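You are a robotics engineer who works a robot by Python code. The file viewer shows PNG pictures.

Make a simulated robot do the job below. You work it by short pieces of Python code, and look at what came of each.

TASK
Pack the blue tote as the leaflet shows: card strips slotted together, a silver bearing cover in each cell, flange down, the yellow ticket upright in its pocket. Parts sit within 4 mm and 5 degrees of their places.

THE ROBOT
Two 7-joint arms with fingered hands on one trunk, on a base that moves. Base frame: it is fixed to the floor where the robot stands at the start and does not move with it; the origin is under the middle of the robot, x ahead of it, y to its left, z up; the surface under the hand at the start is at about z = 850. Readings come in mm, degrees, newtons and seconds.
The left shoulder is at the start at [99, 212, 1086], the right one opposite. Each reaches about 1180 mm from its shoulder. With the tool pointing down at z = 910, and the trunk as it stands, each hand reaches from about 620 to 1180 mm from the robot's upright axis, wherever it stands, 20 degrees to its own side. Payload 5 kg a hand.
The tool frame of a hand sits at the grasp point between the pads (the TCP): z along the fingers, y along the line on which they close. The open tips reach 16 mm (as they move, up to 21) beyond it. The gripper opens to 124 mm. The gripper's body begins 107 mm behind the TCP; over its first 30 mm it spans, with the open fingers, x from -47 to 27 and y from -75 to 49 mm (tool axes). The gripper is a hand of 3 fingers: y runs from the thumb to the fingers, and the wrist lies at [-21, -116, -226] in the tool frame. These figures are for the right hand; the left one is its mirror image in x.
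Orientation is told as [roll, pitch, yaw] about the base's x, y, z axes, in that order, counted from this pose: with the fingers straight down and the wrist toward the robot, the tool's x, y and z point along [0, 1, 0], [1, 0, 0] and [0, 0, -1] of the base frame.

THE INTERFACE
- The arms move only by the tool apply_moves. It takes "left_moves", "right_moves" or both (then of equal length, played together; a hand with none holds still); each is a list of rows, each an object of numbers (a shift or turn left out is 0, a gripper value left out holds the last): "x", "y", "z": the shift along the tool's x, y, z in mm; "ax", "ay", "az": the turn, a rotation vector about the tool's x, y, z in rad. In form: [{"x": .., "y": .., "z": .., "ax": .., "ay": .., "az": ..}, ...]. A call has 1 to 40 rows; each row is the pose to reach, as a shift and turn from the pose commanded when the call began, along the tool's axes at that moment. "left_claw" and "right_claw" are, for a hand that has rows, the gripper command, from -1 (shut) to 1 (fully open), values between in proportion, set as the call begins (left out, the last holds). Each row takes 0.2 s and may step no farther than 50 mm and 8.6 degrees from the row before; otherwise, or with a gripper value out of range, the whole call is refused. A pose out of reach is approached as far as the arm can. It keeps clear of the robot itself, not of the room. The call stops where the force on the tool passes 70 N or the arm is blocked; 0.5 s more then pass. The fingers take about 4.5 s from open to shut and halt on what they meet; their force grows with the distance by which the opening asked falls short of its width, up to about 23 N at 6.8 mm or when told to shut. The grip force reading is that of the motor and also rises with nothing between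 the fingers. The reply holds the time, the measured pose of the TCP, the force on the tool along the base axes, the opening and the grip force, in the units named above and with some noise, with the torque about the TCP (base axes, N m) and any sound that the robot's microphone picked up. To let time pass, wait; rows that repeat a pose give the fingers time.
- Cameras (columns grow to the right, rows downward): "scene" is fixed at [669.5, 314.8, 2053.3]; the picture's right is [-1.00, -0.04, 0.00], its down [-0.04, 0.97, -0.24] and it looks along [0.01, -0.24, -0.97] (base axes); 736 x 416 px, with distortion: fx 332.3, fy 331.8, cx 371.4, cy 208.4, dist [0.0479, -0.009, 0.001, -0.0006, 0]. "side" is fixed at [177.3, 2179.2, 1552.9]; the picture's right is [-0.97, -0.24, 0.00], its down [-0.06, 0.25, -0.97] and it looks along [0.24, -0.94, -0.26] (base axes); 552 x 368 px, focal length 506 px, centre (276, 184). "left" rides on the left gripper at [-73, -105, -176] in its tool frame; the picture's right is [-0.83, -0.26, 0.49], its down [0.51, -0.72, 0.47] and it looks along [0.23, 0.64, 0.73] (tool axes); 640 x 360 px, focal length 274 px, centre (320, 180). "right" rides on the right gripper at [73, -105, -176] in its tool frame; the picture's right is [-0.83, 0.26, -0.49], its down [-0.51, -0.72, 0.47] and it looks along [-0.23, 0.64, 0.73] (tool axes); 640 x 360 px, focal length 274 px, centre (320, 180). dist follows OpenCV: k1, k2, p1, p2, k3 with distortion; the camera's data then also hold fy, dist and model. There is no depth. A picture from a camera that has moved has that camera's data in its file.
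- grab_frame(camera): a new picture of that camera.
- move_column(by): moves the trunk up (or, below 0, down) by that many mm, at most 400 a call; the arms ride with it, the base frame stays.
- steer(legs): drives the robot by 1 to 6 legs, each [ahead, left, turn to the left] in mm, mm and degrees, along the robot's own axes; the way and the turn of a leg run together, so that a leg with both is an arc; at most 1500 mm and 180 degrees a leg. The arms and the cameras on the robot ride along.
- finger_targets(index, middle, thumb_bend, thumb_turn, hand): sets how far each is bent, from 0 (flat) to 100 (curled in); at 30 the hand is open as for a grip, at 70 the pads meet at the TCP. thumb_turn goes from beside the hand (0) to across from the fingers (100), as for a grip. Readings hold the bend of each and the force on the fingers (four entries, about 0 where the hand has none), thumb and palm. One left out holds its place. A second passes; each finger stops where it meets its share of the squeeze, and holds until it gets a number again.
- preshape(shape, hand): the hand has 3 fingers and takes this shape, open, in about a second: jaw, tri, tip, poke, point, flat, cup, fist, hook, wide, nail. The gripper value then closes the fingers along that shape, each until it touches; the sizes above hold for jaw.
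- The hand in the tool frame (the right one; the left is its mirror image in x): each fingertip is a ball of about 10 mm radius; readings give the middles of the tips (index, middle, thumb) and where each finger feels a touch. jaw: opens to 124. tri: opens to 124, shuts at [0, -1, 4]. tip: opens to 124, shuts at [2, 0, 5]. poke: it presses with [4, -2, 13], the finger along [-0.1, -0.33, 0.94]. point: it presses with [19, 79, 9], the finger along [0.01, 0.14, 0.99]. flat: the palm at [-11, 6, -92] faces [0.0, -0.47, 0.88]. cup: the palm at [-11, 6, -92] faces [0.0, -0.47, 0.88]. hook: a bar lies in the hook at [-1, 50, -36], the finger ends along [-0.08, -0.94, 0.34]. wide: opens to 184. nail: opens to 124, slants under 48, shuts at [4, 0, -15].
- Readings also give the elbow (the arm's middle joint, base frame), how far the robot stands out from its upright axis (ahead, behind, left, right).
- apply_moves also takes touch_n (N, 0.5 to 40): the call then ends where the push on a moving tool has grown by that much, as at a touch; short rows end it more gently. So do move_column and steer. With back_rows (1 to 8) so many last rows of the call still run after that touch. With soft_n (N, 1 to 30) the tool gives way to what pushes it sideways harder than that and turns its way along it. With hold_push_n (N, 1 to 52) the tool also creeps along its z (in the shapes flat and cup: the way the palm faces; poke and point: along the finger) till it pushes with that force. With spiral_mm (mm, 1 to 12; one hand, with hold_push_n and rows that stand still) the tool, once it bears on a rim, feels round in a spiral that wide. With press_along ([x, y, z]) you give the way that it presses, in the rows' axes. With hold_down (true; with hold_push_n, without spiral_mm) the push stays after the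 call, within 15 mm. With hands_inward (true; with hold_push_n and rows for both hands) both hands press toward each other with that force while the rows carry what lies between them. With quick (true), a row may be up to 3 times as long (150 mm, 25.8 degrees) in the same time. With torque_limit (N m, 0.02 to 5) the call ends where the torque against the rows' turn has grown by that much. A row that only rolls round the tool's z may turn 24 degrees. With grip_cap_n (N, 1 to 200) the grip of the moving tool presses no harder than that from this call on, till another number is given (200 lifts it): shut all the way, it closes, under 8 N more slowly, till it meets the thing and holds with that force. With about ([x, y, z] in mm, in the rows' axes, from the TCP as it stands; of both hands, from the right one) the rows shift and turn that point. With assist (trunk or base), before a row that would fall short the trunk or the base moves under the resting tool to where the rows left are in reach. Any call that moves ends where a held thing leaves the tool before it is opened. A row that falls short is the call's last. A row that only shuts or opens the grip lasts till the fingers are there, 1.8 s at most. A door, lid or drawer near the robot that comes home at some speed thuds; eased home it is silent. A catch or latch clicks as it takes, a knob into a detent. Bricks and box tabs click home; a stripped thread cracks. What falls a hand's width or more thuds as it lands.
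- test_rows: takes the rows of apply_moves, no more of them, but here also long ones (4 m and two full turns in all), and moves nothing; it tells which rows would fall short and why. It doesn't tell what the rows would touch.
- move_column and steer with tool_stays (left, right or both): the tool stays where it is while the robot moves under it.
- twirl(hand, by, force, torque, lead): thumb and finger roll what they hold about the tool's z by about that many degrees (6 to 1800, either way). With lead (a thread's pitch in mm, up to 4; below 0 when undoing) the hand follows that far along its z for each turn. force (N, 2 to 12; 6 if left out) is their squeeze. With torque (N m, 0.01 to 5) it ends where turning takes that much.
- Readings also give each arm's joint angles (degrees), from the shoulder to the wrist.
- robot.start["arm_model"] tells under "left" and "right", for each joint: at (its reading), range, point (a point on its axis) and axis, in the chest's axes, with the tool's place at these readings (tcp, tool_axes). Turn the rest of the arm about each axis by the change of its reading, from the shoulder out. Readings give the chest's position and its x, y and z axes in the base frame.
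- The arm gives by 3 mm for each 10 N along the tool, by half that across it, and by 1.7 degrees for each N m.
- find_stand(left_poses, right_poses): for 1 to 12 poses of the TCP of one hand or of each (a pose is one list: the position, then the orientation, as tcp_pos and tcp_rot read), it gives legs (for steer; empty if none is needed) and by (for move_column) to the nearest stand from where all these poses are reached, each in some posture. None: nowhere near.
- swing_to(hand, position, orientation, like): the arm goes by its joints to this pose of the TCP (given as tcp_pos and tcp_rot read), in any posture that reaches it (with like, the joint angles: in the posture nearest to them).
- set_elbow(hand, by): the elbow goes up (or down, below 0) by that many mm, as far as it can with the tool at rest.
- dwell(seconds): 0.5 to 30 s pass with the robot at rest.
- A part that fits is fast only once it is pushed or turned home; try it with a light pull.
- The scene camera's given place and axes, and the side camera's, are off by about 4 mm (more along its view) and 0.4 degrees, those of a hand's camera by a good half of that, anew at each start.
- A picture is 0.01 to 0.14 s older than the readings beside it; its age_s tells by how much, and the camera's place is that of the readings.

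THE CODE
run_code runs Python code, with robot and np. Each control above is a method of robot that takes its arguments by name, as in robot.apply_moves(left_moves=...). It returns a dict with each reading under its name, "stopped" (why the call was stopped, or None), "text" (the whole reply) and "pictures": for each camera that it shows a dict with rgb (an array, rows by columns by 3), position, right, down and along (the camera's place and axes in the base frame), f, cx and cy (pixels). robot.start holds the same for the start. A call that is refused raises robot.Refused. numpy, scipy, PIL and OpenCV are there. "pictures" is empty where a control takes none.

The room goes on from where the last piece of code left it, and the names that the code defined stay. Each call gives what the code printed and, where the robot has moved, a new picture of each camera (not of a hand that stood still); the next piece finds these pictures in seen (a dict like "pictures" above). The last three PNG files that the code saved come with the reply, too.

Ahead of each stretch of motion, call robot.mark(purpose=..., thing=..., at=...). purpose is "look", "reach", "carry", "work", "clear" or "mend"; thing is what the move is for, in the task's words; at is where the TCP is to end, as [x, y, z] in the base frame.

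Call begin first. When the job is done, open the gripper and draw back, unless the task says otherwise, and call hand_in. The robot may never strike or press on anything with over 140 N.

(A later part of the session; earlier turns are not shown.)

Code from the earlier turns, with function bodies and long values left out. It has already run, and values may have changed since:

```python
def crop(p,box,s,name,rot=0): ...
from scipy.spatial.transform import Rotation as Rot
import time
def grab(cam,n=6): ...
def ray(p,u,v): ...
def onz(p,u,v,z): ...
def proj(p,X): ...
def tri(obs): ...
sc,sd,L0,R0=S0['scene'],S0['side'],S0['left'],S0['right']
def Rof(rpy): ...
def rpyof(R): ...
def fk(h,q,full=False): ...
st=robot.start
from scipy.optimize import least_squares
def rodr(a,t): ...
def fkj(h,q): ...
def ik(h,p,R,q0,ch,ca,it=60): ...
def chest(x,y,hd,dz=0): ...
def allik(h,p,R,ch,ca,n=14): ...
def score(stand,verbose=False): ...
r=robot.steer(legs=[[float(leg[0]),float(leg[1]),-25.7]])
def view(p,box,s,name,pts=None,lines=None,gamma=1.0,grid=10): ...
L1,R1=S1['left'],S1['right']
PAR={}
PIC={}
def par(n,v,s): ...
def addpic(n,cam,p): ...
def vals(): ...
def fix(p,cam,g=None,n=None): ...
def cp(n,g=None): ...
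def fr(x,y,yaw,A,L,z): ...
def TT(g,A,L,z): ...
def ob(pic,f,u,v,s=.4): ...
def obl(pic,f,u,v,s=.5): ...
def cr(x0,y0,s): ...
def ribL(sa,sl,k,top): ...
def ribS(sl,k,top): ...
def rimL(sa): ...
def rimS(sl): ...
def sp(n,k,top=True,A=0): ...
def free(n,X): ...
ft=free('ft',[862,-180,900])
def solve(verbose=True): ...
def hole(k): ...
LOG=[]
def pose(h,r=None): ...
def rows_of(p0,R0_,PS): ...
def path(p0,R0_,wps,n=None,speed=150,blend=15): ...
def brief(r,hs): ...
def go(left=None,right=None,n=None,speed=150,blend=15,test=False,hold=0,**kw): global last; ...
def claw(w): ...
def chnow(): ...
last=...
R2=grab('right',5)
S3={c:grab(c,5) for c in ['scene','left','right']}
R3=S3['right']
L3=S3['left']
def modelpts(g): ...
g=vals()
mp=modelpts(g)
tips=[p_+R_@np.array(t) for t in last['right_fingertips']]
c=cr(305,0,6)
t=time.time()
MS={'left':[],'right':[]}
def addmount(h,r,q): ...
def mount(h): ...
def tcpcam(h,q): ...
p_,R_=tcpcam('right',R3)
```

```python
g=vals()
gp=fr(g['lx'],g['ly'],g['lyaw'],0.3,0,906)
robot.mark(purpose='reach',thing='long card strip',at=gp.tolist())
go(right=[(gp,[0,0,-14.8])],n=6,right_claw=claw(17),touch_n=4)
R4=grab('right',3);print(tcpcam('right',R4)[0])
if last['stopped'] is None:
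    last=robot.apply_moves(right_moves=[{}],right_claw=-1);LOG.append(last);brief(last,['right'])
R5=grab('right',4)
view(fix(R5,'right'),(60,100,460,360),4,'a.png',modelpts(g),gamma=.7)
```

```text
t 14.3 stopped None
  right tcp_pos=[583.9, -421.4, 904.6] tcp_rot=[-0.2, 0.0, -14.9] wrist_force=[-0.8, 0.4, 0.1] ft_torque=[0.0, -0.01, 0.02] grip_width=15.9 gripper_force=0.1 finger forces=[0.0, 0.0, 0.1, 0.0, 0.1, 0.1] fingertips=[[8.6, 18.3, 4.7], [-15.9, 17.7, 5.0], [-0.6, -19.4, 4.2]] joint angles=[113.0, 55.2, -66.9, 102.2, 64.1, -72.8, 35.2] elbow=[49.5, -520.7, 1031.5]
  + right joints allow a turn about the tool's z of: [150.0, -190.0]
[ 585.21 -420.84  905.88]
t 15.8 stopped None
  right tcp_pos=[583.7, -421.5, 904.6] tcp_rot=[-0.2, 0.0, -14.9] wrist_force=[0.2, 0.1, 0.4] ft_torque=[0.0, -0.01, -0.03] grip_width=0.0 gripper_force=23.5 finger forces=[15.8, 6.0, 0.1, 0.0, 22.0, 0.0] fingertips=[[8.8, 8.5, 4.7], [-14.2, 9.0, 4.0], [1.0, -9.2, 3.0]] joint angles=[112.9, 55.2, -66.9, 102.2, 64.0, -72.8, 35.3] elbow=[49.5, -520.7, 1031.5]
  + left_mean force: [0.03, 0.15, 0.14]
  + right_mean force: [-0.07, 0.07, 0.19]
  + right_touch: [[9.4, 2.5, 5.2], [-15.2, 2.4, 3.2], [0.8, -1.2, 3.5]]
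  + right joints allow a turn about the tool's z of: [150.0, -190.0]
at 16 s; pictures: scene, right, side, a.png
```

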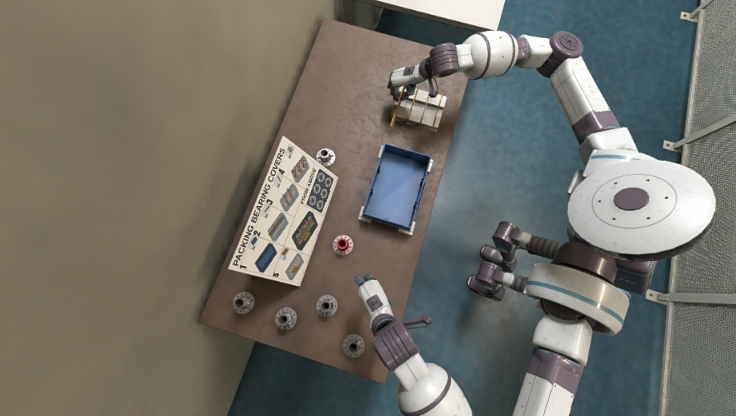

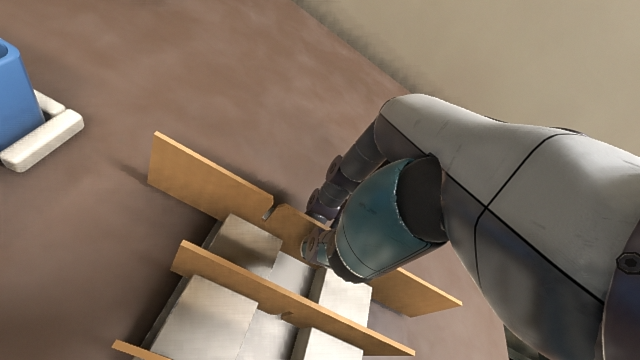

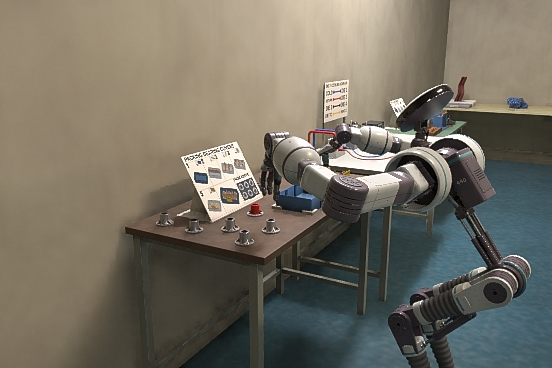

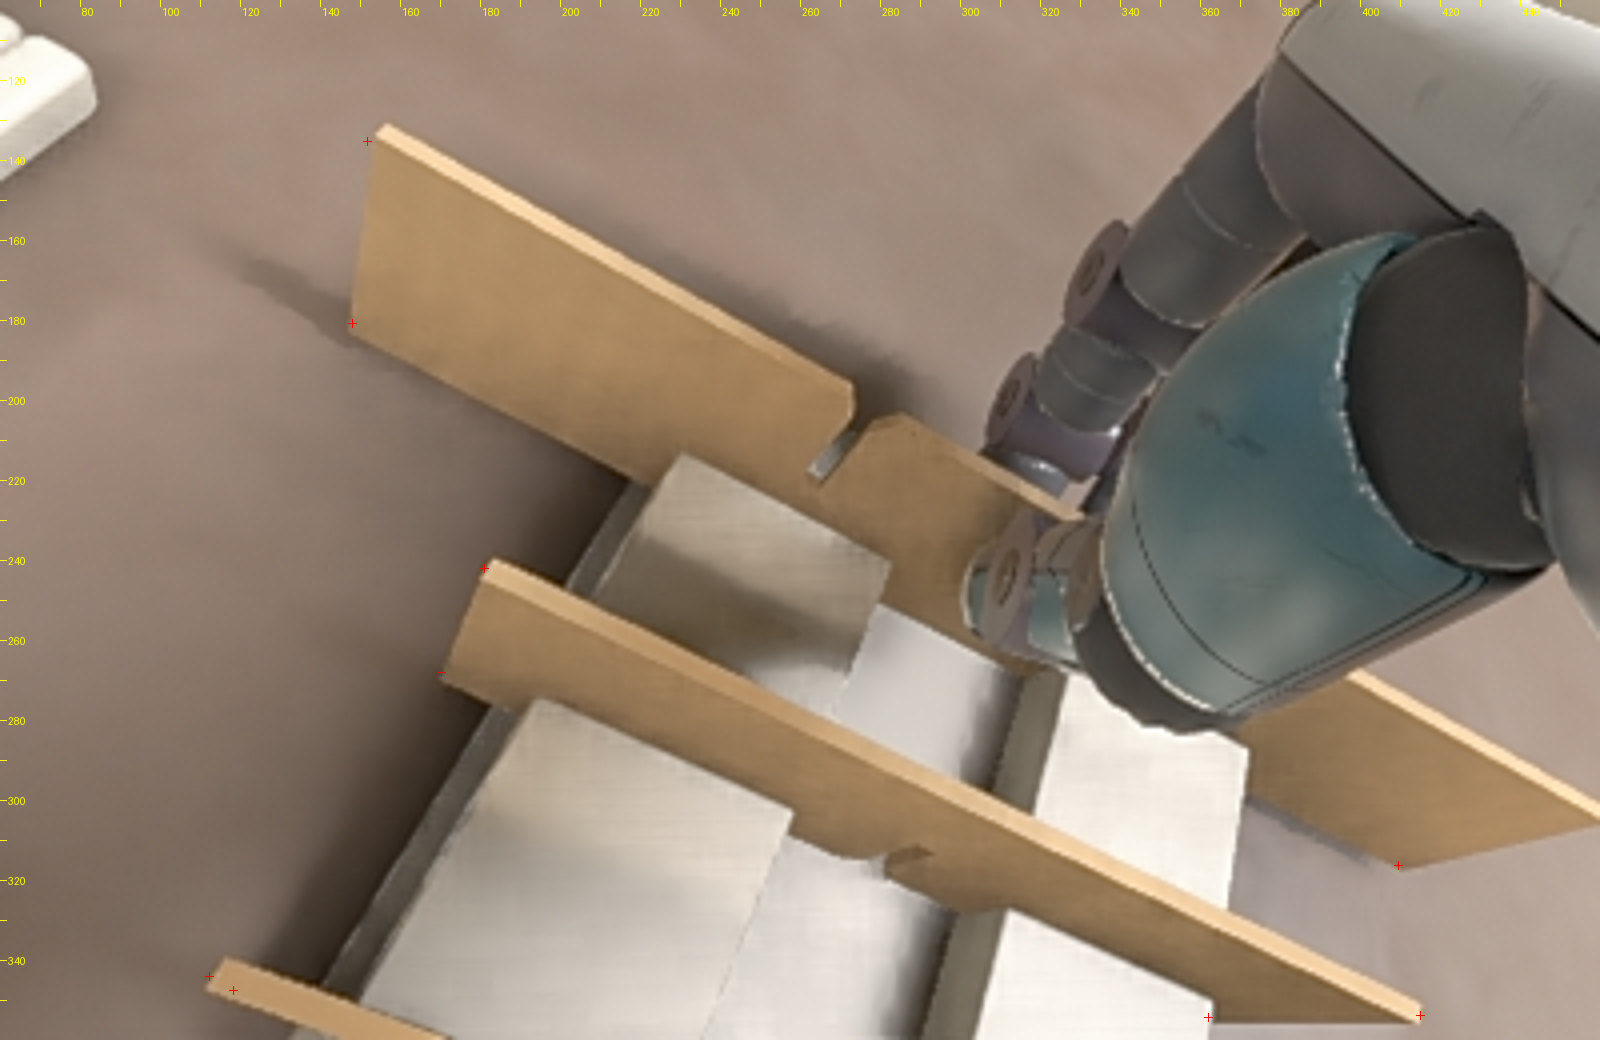

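```python
p_,R_=pose('right')
tp=TT(g,0,0,903)
robot.mark(purpose='carry',thing='long card strip',at=tp.tolist())
go(right=[(p_+[0,0,100],None),(TT(g,0,-15,1005),[0,0,-14.65]),(TT(g,0,0,985),[0,0,-14.65])],n=20,blend=16)
R6=grab('right',5);L6=grab('left',4)
view(fix(R6,'right'),(110,100,290,260),8,'a.png',gamma=.7)
view(fix(R6,'right'),(330,240,510,360),8,'b.png',gamma=.7)
view(fix(R6,'right'),(0,60,520,360),3,'c.png',modelpts(g),gamma=.7)
```

```text
t 20.3 stopped None
  right tcp_pos=[592.2, -64.1, 984.7] tcp_rot=[0.1, 0.4, -14.5] wrist_force=[0.8, 0.0, -0.4] ft_torque=[-0.02, 0.02, -0.01] grip_width=0.0 gripper_force=22.8 finger forces=[15.4, 6.4, 0.0, 0.0, 21.7, 0.1] fingertips=[[8.1, 7.9, 5.3], [-16.4, 8.7, 4.1], [-0.2, -8.9, 3.2]] joint angles=[123.7, 27.5, -70.8, 116.2, 60.1, -96.9, 70.7] elbow=[260.0, -417.7, 1079.0]
  + right_touch: [[8.8, 1.3, 4.7], [-15.9, 1.1, 2.8], [-0.1, -1.6, 4.5]]
  + right joints allow a turn about the tool's z of: [130.0, -230.0]
at 20 s; pictures: scene, right, side, a.png, b.png, c.png
```

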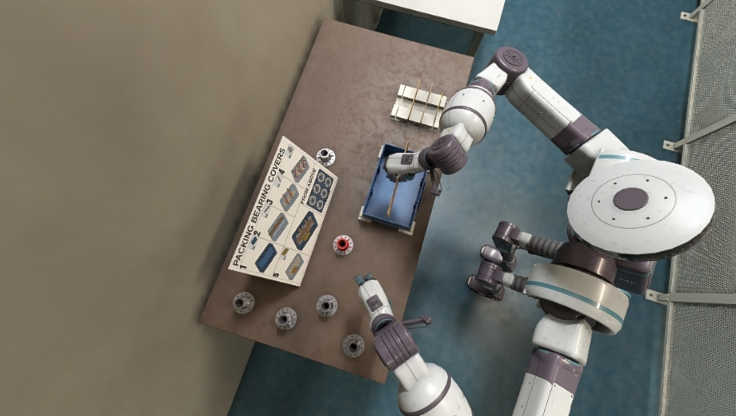

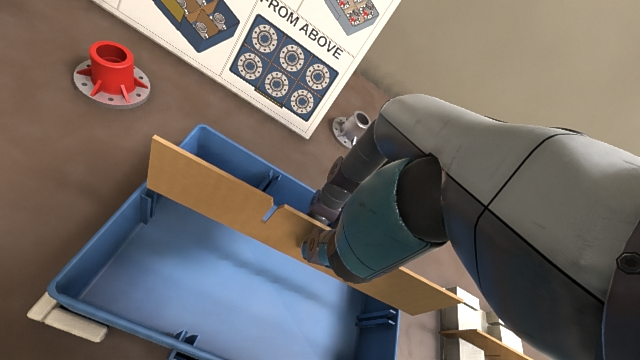

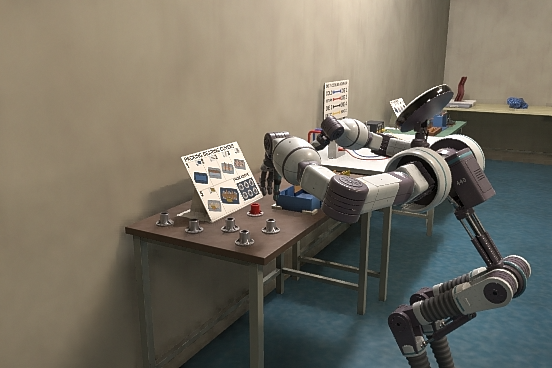

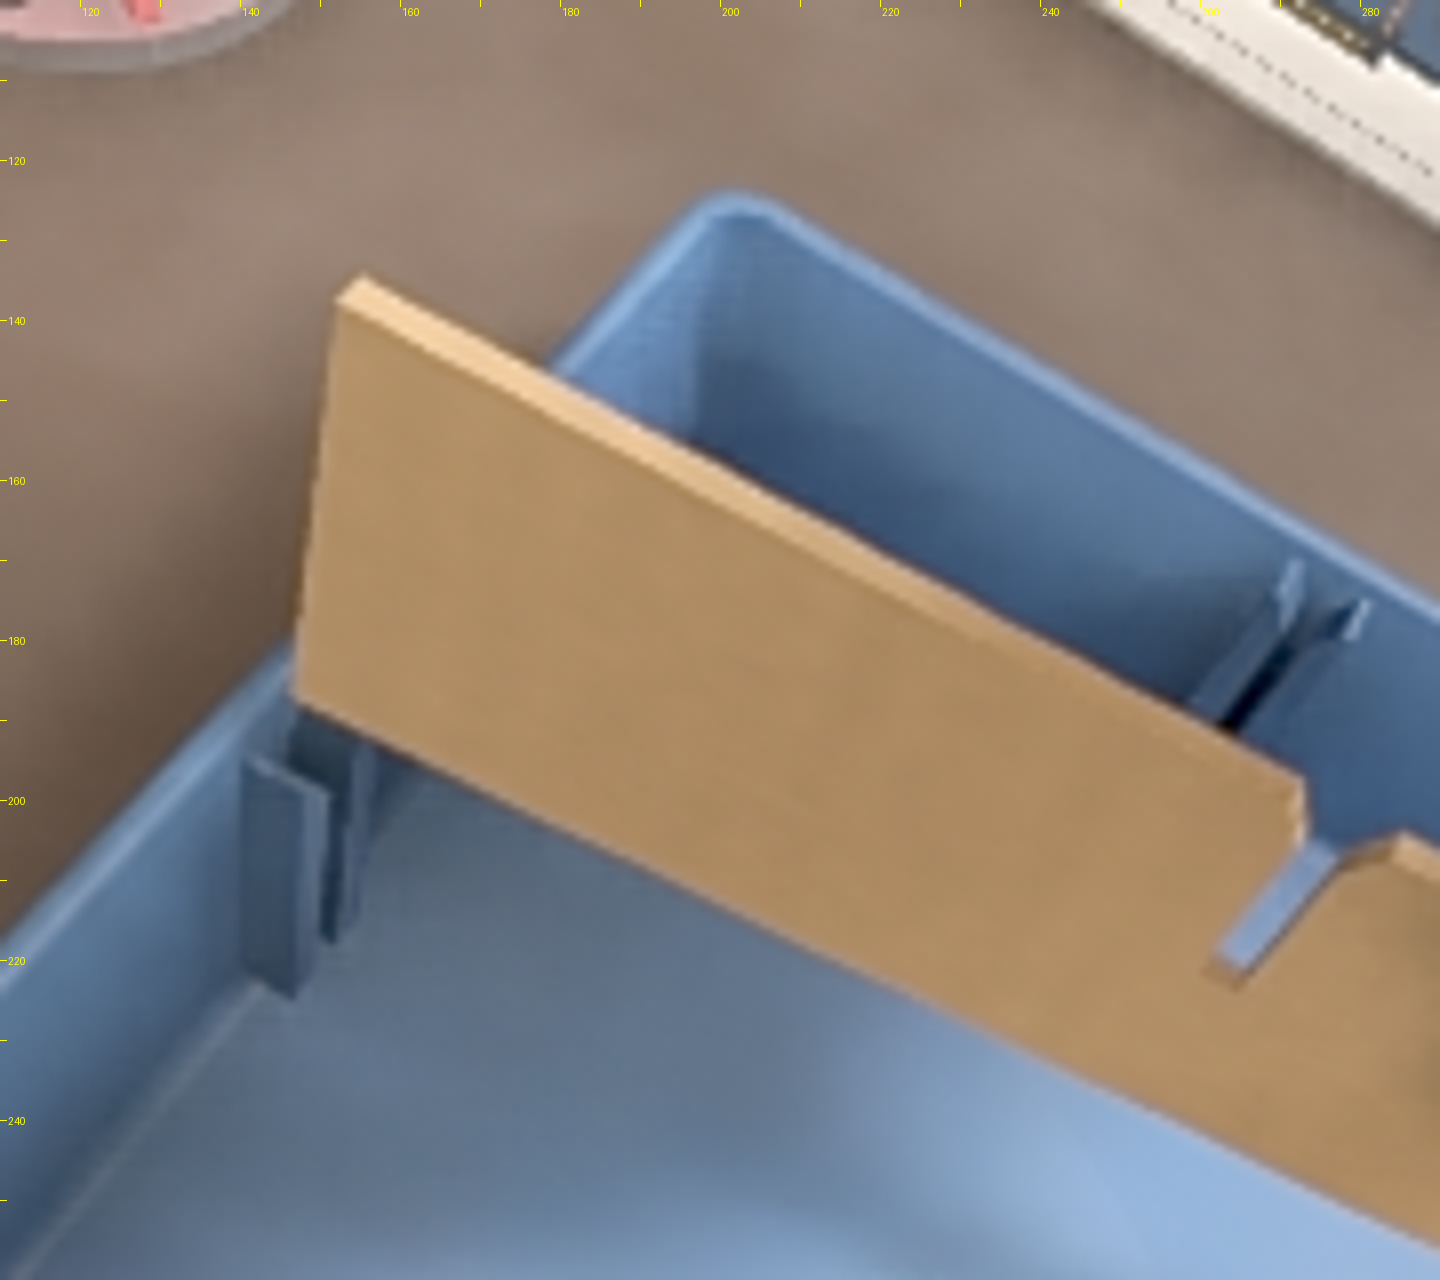

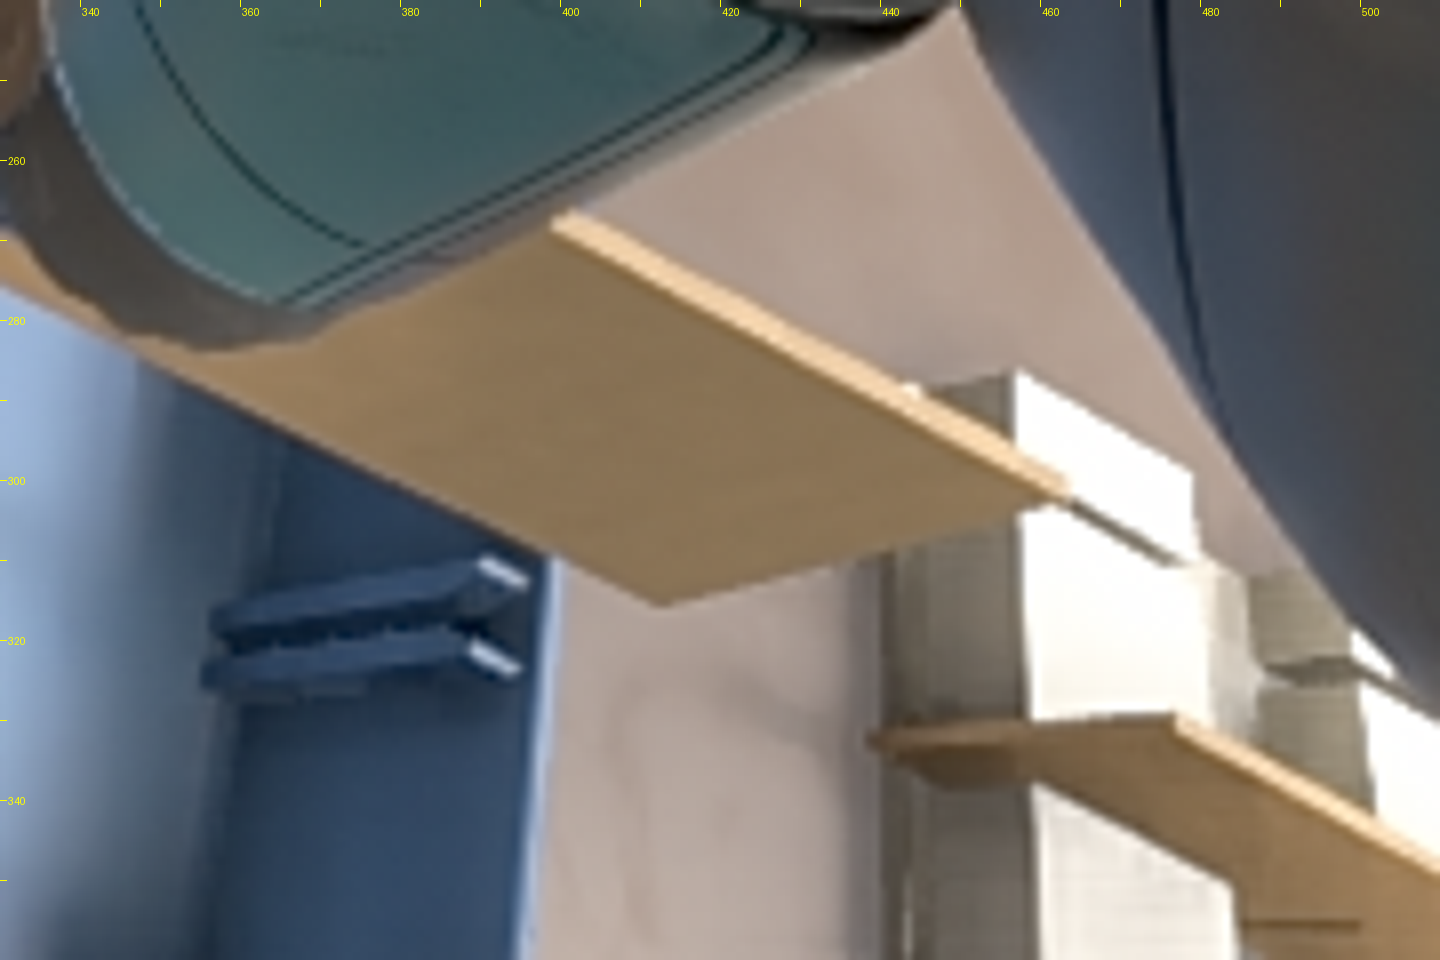

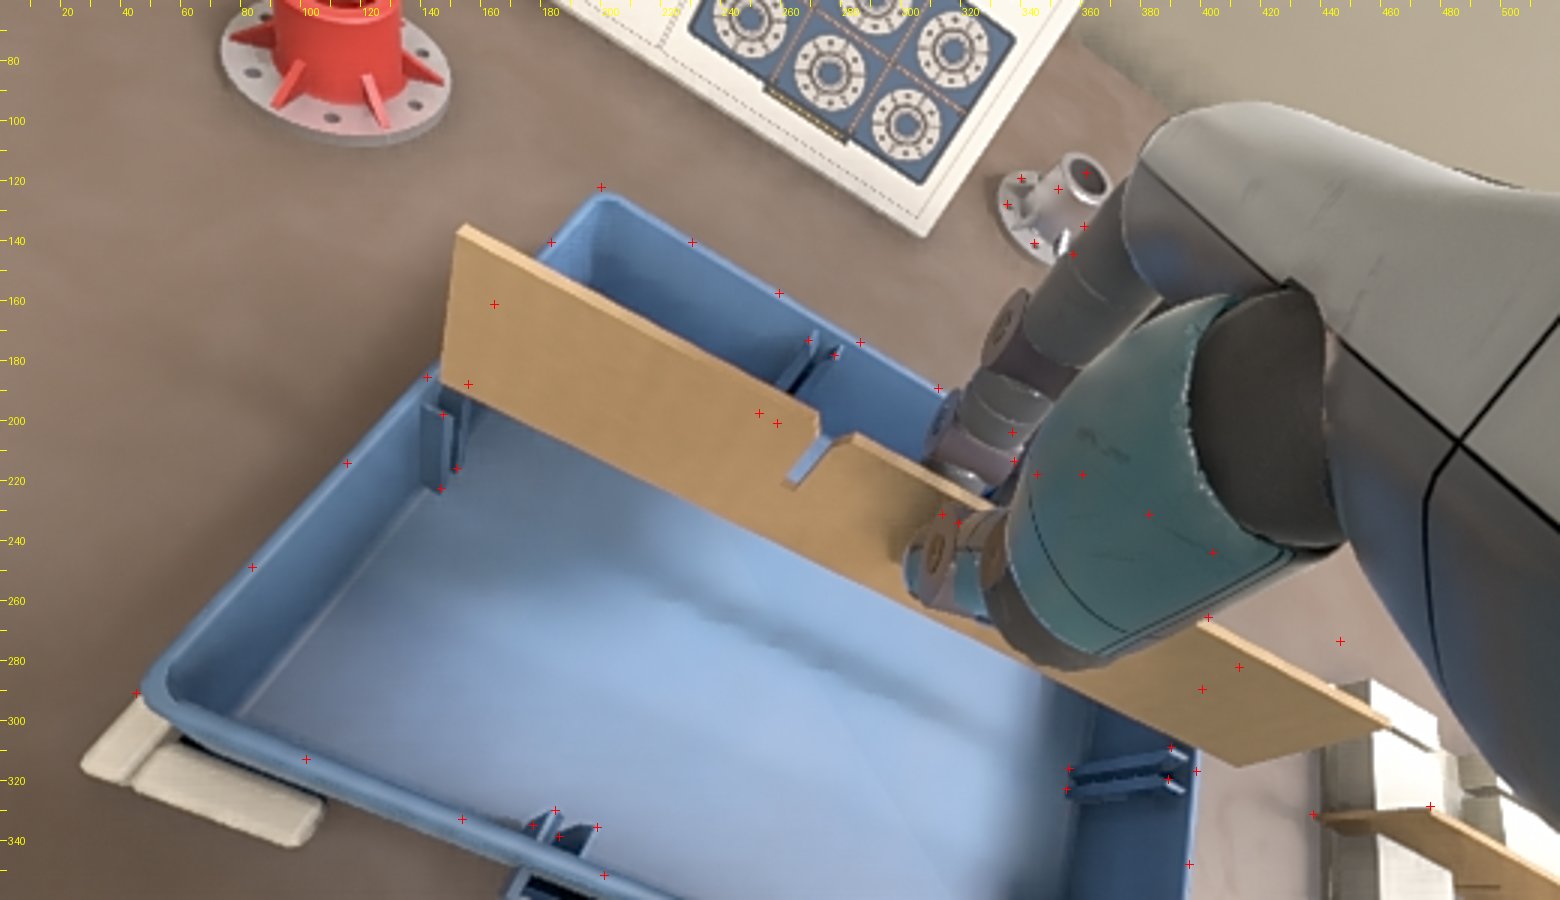

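```python
addpic('R6','right',R6);addmount('right',last,R6);addmount('right',LOG[-2],R5)
c=cr(110,100,8)
for f,uv in [(ribS(1,-1,1),(318,792)),(ribS(1,-1,0),(302,990)),(ribS(1,1,0),(342,936)),(ribL(1,1,1,1),(1283,600)),(ribL(1,1,-1,1),(1351,640))]: ob('R6',f,*c(*uv))
for f,uv in [(rimL(1),(900,287)),(rimL(1),(1400,591)),(rimS(1),(630,291)),(rimS(1),(100,857))]: obl('R6',f,*c(*uv))
c2=cr(330,240,8)
for f,uv in [(ribS(-1,1,1),(480,561)),(ribS(-1,-1,1),(470,647)),(ribS(-1,1,0),(209,616)),(ribS(-1,-1,0),(201,676))]: ob('R6',f,*c2(*uv))
for f,uv in [(rimS(-1),(551,600)),(rimS(-1),(526,920))]: obl('R6',f,*c2(*uv))
ob('R6',sp('1',1),*c2(1176,720))
c3=cr(0,60,3)
for f,uv in [(ft,(1087,177)),(ribL(-1,1,1,1),(555,813)),(ribL(-1,1,-1,1),(596,828))]: ob('R6',f,*c3(*uv),s=.5)
for f,uv in [(rimL(-1),(306,764)),(rimL(-1),(620,886)),(rimS(1),(215,605))]: obl('R6',f,*c3(*uv),s=.7)
solve();g=vals()
def fitcard(obs,half,hgt,X0,yaw0,prior=None):
    # card frame: A normal, L along, z up; origin at bottom centre
    def Tm(x): return x[:3],Rot.from_euler('xyz',x[3:6],degrees=True).as_matrix()
    def res(x):
        t,R=Tm(x);o=[(proj(q,t+R@np.array([A,k*(half+x[6]),top*(hgt+x[7])]))[0]-uv)/.3 for q,(A,k,top),uv in obs]
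        o.append([x[6]/.25,x[7]/.3])
        if prior is not None: o.append([((R.T@(prior-t))[0])/1.0])
        return np.concatenate(o)
    s=least_squares(res,np.r_[X0,0,0,yaw0,0,0]);e=np.sqrt(np.diag(np.linalg.inv(s.jac.T@s.jac)))
    print('card',s.x,'±',e,'res',s.fun);return Tm(s.x)
def inT(X,g=None):
    g=g or vals();return Rot.from_euler('z',-g['tyaw'],degrees=True).apply(np.array(X)-[g['tx'],g['ty'],0])
q=cp('R6');pt,Rt=tcpcam('right',R6);print(pt,rpyof(Rt))
o6=[(q,(-1.5,1,1),c(335,298)),(q,(1.5,1,1),c(362,274)),(q,(-1.5,1,0),c(294,699)),(q,(-1.5,-1,1),c2(1062,499)),(q,(1.5,-1,1),c2(1071,484)),(q,(-1.5,-1,0),c2(663,607))]
t,R=fitcard(o6,g['lh'],60,TT(g,0,0,936),-14.6,pt+Rt@[0,-.2,4])
for k in (1,-1):
    for z in (0,60): print(k,z,inT(t+R@[0,k*g['lh'],z]))
view(cp('L3')|{'f32':L6['f32']},(380,0,480,85),12,'a.png',[t+R@[A,k*g['lh'],z] for A in(-1.5,1.5) for k in (1,-1) for z in (0,60)],gamma=.7)
print(L6['position']-L3['position'])
```

```text
left0 0.32±0.93; left1 -0.49±0.97; left2 0.48±1.11; left3 0.05±0.09; left4 -0.00±0.09; left5 -0.04±0.09; right0 -0.50±1.02; right1 -1.17±1.04; right2 2.98±1.10; right3 0.08±0.09; right4 0.15±0.08; right5 -0.00±0.08; scene0 -0.50±4.44; scene1 -1.02±4.46; scene2 1.49±4.89; scene3 -0.06±0.20; scene4 -0.13±0.22; scene5 -0.06±0.34; side0 0.00±5.00; side1 -0.00±5.00; side2 -0.00±5.00; side3 0.00±0.40; side4 0.00±0.40; side5 0.00±0.40; tx 591.82±0.82; ty -62.08±0.76; tyaw -14.68±0.09; hw 88.12±0.18; hl 137.82±0.24; zr 919.26±1.19; zf 853.87±1.23; zt 915.11±1.19; rd 8.69±0.14; rt 5.40±0.09; rb 4.18±0.13; cs 45.75±0.13; pA 96.35±0.26; pL 48.33±0.26; pz 888.74±1.28; lx 584.63±1.11; ly -422.32±1.04; lyaw -14.74±0.12; lh 135.56±0.31; sz 916.12±1.23; sb 855.97±1.29; 1x 536.31±1.09; 1y -409.32±1.01; 1yaw -14.74±0.13; 2x 487.84±1.08; 2y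 -396.55±1.00; 2yaw -14.65±0.19; ch 85.31±0.20; kx 443.87±1.69; ky -384.96±1.03; kyaw -14.42±0.44; kh 44.76±0.68; kz 934.30±5.00; ft#0 866.52±1.06; ft#1 -179.42±0.94; ft#2 897.60±1.32; fang 40.89±0.35; hr 28.93±0.15; hz 857.25±1.32
rms 0.6603903534449014 [(119, 'R6', array([-3.3, -0.4]))]
[591.4  -63.78 984.7 ] [  0.1    0.42 -14.5 ]
card [590.38 -65.52 935.73  -0.83   4.38 -13.5   -0.19   0.11] ± [0.26 0.22 0.52 0.24 0.24 0.16 0.24 0.24] res [ 0.81  0.66 -0.43  1.38 -1.11 -2.16  3.44  2.28 -2.04 -3.11 -1.05  1.14
 -0.74  0.37 -3.07]
1 0 [ -3.48 131.82 933.78]
1 60 [  1.08 132.78 993.6 ]
-1 0 [   2.43 -139.21  937.67]
-1 60 [   6.99 -138.25  997.49]
[ 0.  -0.5  0.4]
at 20 s; pictures: a.png
```

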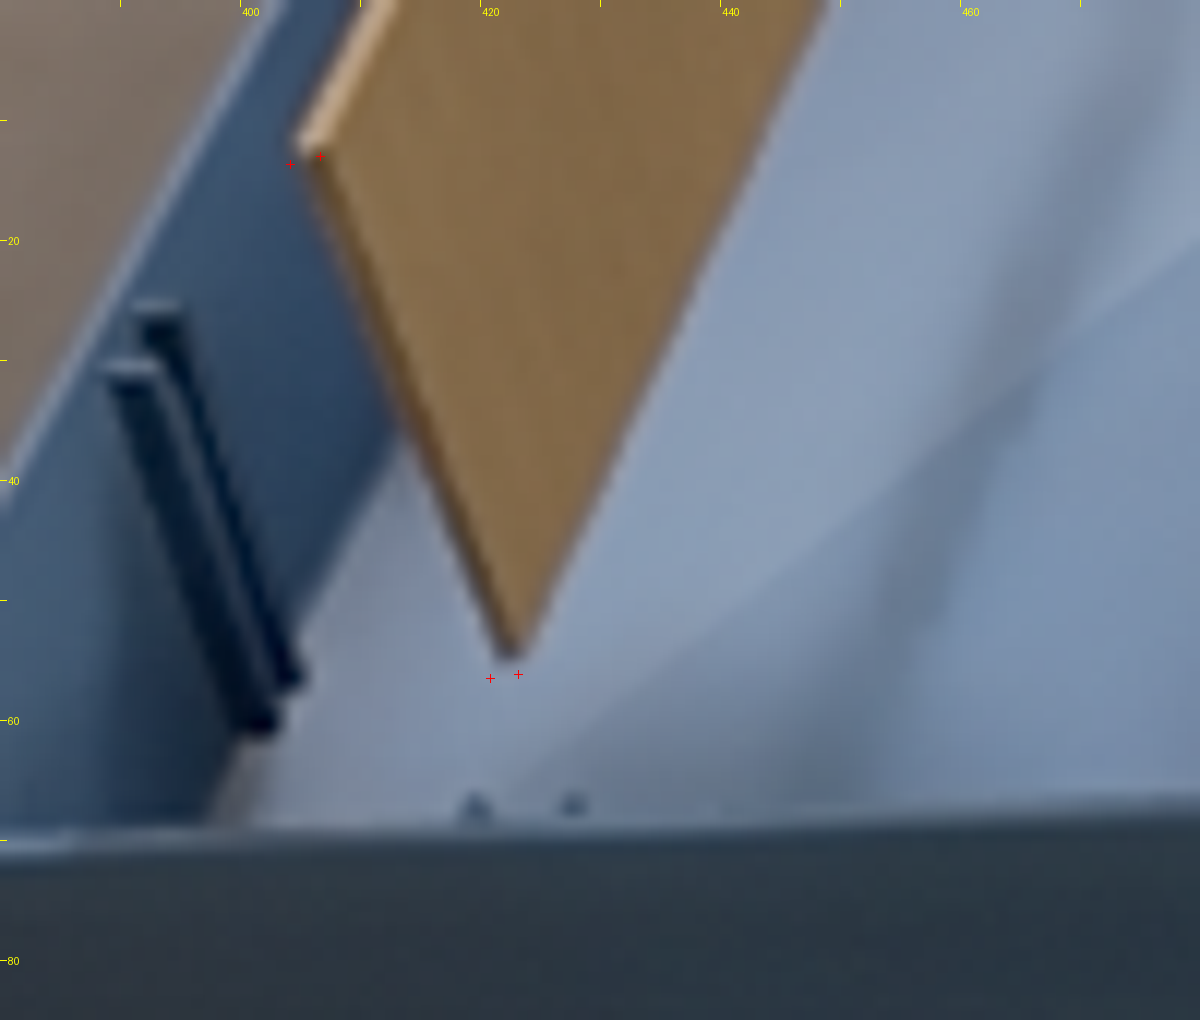

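```python
def fitcard(obs,half,hgt,X0,yaw0,prior=None,th=3,tap=0,sg=(.4,.4,.5,1.5)):
    def Tm(x): return x[:3],Rot.from_euler('xyz',x[3:6],degrees=True).as_matrix()
    def res(x):
        t,R=Tm(x);o=[(proj(q,t+R@np.array([np.sign(A)*(th+x[8])/2,k*(half+x[6]-(1-top)*(tap+x[9])),top*(hgt+x[7])]))[0]-uv)/.3 for q,(A,k,top),uv in obs]
        o.append(x[6:]/np.array(sg))
        if prior is not None: o.append([((R.T@(prior-t))[0])/1.0])
        return np.concatenate(o)
    s=least_squares(res,np.r_[X0,0,0,yaw0,0,0,0,0]);e=np.sqrt(np.diag(np.linalg.inv(s.jac.T@s.jac)))
    print('card',s.x,'\n ±',e,'\n res',s.fun);return Tm(s.x)
ql=fix(L6,'left',None,'L3');c4=cr(380,0,12)
o6l=[(ql,(-1,1,1),c4(333,148)),(ql,(1,1,1),c4(297,152)),(ql,(-1,1,0),c4(524,658)),(ql,(1,1,0),c4(496,660))]
for o in (o6,o6+o6l):
    t,R=fitcard(o,g['lh'],60,TT(g,0,0,936),-14.6,pt+Rt@[0,-.2,4])
    for k in (1,-1):
        for z in (0,60): print(k,z,inT(t+R@[0,k*g['lh'],z]))
view(q,(135,125,175,200),16,'a.png',gamma=.7,grid=5)
view(q,(395,280,475,325),16,'b.png',gamma=.7,grid=5)
```

```text
card [589.64 -65.42 936.79  -0.5    4.87 -13.29  -0.16  -0.43  -0.41   0.69] 
 ± [0.37 0.31 0.74 0.29 0.3  0.19 0.38 0.38 0.21 0.31] 
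 res [ 1.33 -0.44 -1.27  1.55 -0.45 -1.01  3.56  1.63 -1.78 -2.13 -1.81  0.67
 -0.41 -1.08 -0.82  0.46 -2.62]
1 0 [ -4.66 131.73 935.61]
1 60 [  0.42 132.38 995.39]
-1 0 [   2.13 -139.3   937.97]
-1 60 [   7.2  -138.65  997.76]
card [589.89 -65.44 936.72  -0.58   4.61 -13.33  -0.21  -0.5   -0.21   0.62] 
 ± [0.19 0.3  0.35 0.13 0.2  0.09 0.37 0.23 0.18 0.21] 
 res [ 0.71  0.4  -1.2   1.71 -0.13 -1.43  3.48  2.18 -1.94 -2.4  -1.51  0.4
 -2.2  -1.05 -0.09  0.07  0.35  0.01  0.86  0.6  -0.51 -1.24 -0.41  0.42
 -2.68]
1 0 [ -4.32 131.78 935.35]
1 60 [  0.49 132.5  995.15]
-1 0 [   2.29 -139.25  938.1 ]
-1 60 [   7.09 -138.52  997.91]
at 20 s; pictures: a.png, b.png
```

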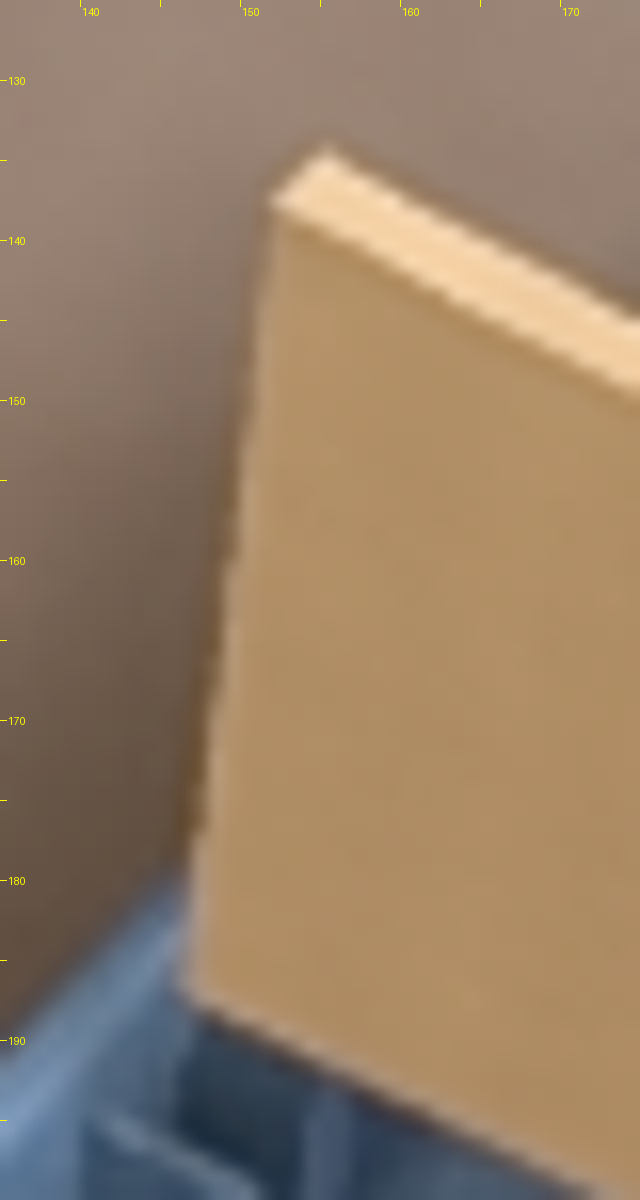

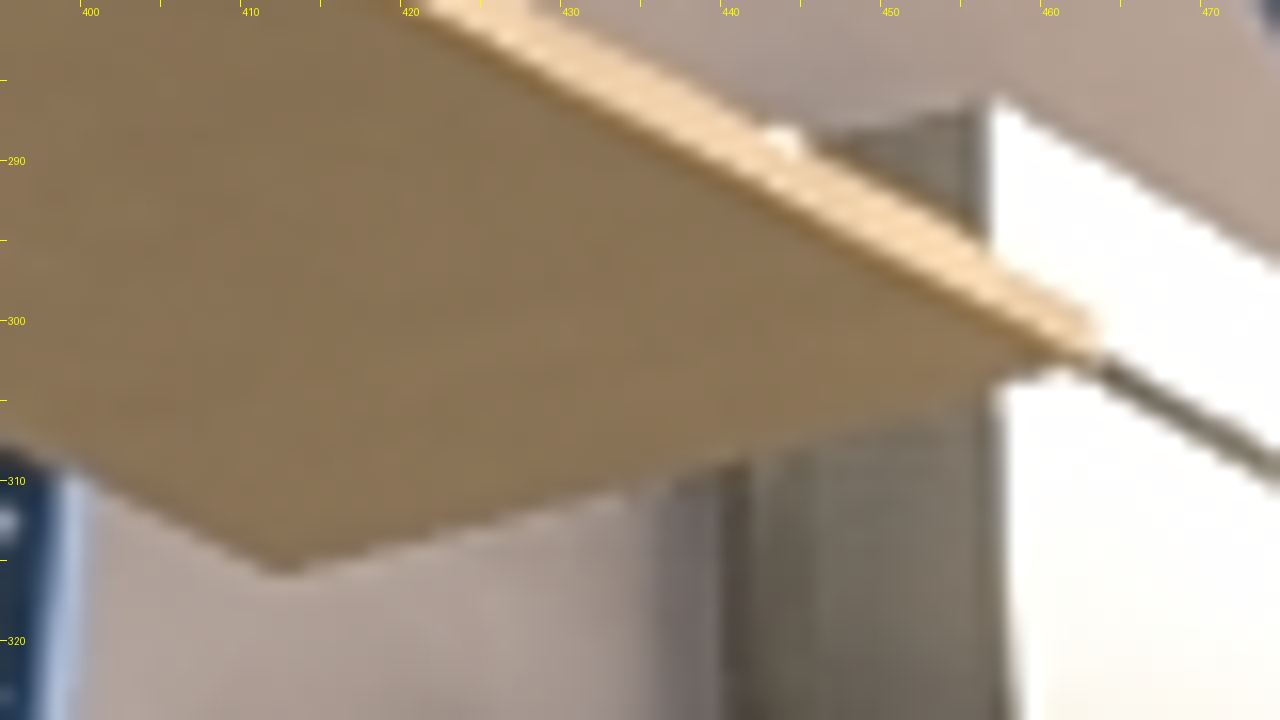

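```python
o6[3]=(q,(-1,-1,1),(463.6,302.8));o6[4]=(q,(1,-1,1),(463.4,299.7));o6[2]=(q,(-1,1,0),(146.4,187.2))
t,R=fitcard(o6+o6l,g['lh'],60,TT(g,0,0,936),-14.6,None,sg=(.3,.3,.3,.2))
print(inT(t),'in tool',Rt.T@(t-pt),Rt.T@(t+R@[0,0,45]-pt))
def moved(h,t,R,t2,R2,q=None):
    # TCP pose (in the readings' terms) that takes a held thing from (t,R) to (t2,R2)
    p,Rr=pose(h);D=R2@R.T;return t2+D@(p-t),D@Rr
Rz=lambda a:Rot.from_euler('z',a,degrees=True).as_matrix()
w=moved('right',t,R,TT(g,0,0,923),Rz(g['tyaw']));print(w[0],rpyof(w[1]))
go(right=[w],n=5)
R7=grab('right',5);L7=grab('left',4)
q=fix(R7,'right',None,'R6');ql=fix(L7,'left',None,'L3')
p7,R7t=tcpcam('right',R7);D=R7t@Rt.T;t7=p7+D@(t-pt);Rc7=D@R
for k in (1,-1):
    for z in (0,60): print(k,z,inT(t7+Rc7@[0,k*g['lh'],z]))
cpts=[t7+Rc7@[A,k*g['lh'],z] for A in(-1.5,1.5) for k in (1,-1) for z in (0,60)]
view(q,(100,120,200,240),9,'a.png',cpts+modelpts(g),gamma=.7)
view(q,(360,280,480,360),10,'b.png',cpts+modelpts(g),gamma=.7)
view(ql,(380,10,480,85),11,'c.png',cpts+modelpts(g),gamma=.7)
```

```text
card [590.04 -65.56 936.65  -0.57   4.54 -13.28  -0.17  -0.36   0.06   0.28] 
 ± [0.18 0.24 0.29 0.11 0.2  0.08 0.28 0.2  0.16 0.14] 
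 res [ 0.51  0.76 -0.53  1.24 -0.49 -1.11  1.06  0.51 -0.1  -1.   -0.6   0.39
 -1.76 -1.56 -0.4  -0.24  0.33  0.66  0.16  1.35 -0.57 -1.21  0.19  1.4 ]
[ -0.84  -3.81 936.65] in tool [-2.15 -0.52 48.06] [-1.55  2.7   3.18]
[590.21 -60.17 971.06] [  0.77  -4.12 -15.95]
t 21.7 stopped None
  right tcp_pos=[589.4, -58.6, 973.6] tcp_rot=[0.9, -4.1, -16.1] wrist_force=[-0.8, -0.4, -0.3] ft_torque=[-0.02, -0.01, 0.01] grip_width=0.0 gripper_force=22.9 finger forces=[15.4, 6.4, 0.1, 0.0, 21.7, 0.0] fingertips=[[8.1, 7.9, 5.3], [-16.4, 8.7, 4.1], [-0.2, -8.9, 3.2]] joint angles=[122.4, 28.1, -72.0, 119.8, 54.4, -96.4, 74.7] elbow=[254.4, -419.6, 1066.9]
  + right_touch: [[8.6, 1.2, 5.7], [-15.9, 2.0, 2.8], [-0.1, -0.9, 4.6]]
  + right joints allow a turn about the tool's z of: [120.0, -240.0]
1 0 [ -0.11 135.95 925.82]
1 60 [ -0.05 135.87 985.82]
-1 0 [  -0.84 -135.17  925.49]
-1 60 [  -0.78 -135.25  985.49]
at 22 s; pictures: scene, right, side, a.png, b.png, c.png
```

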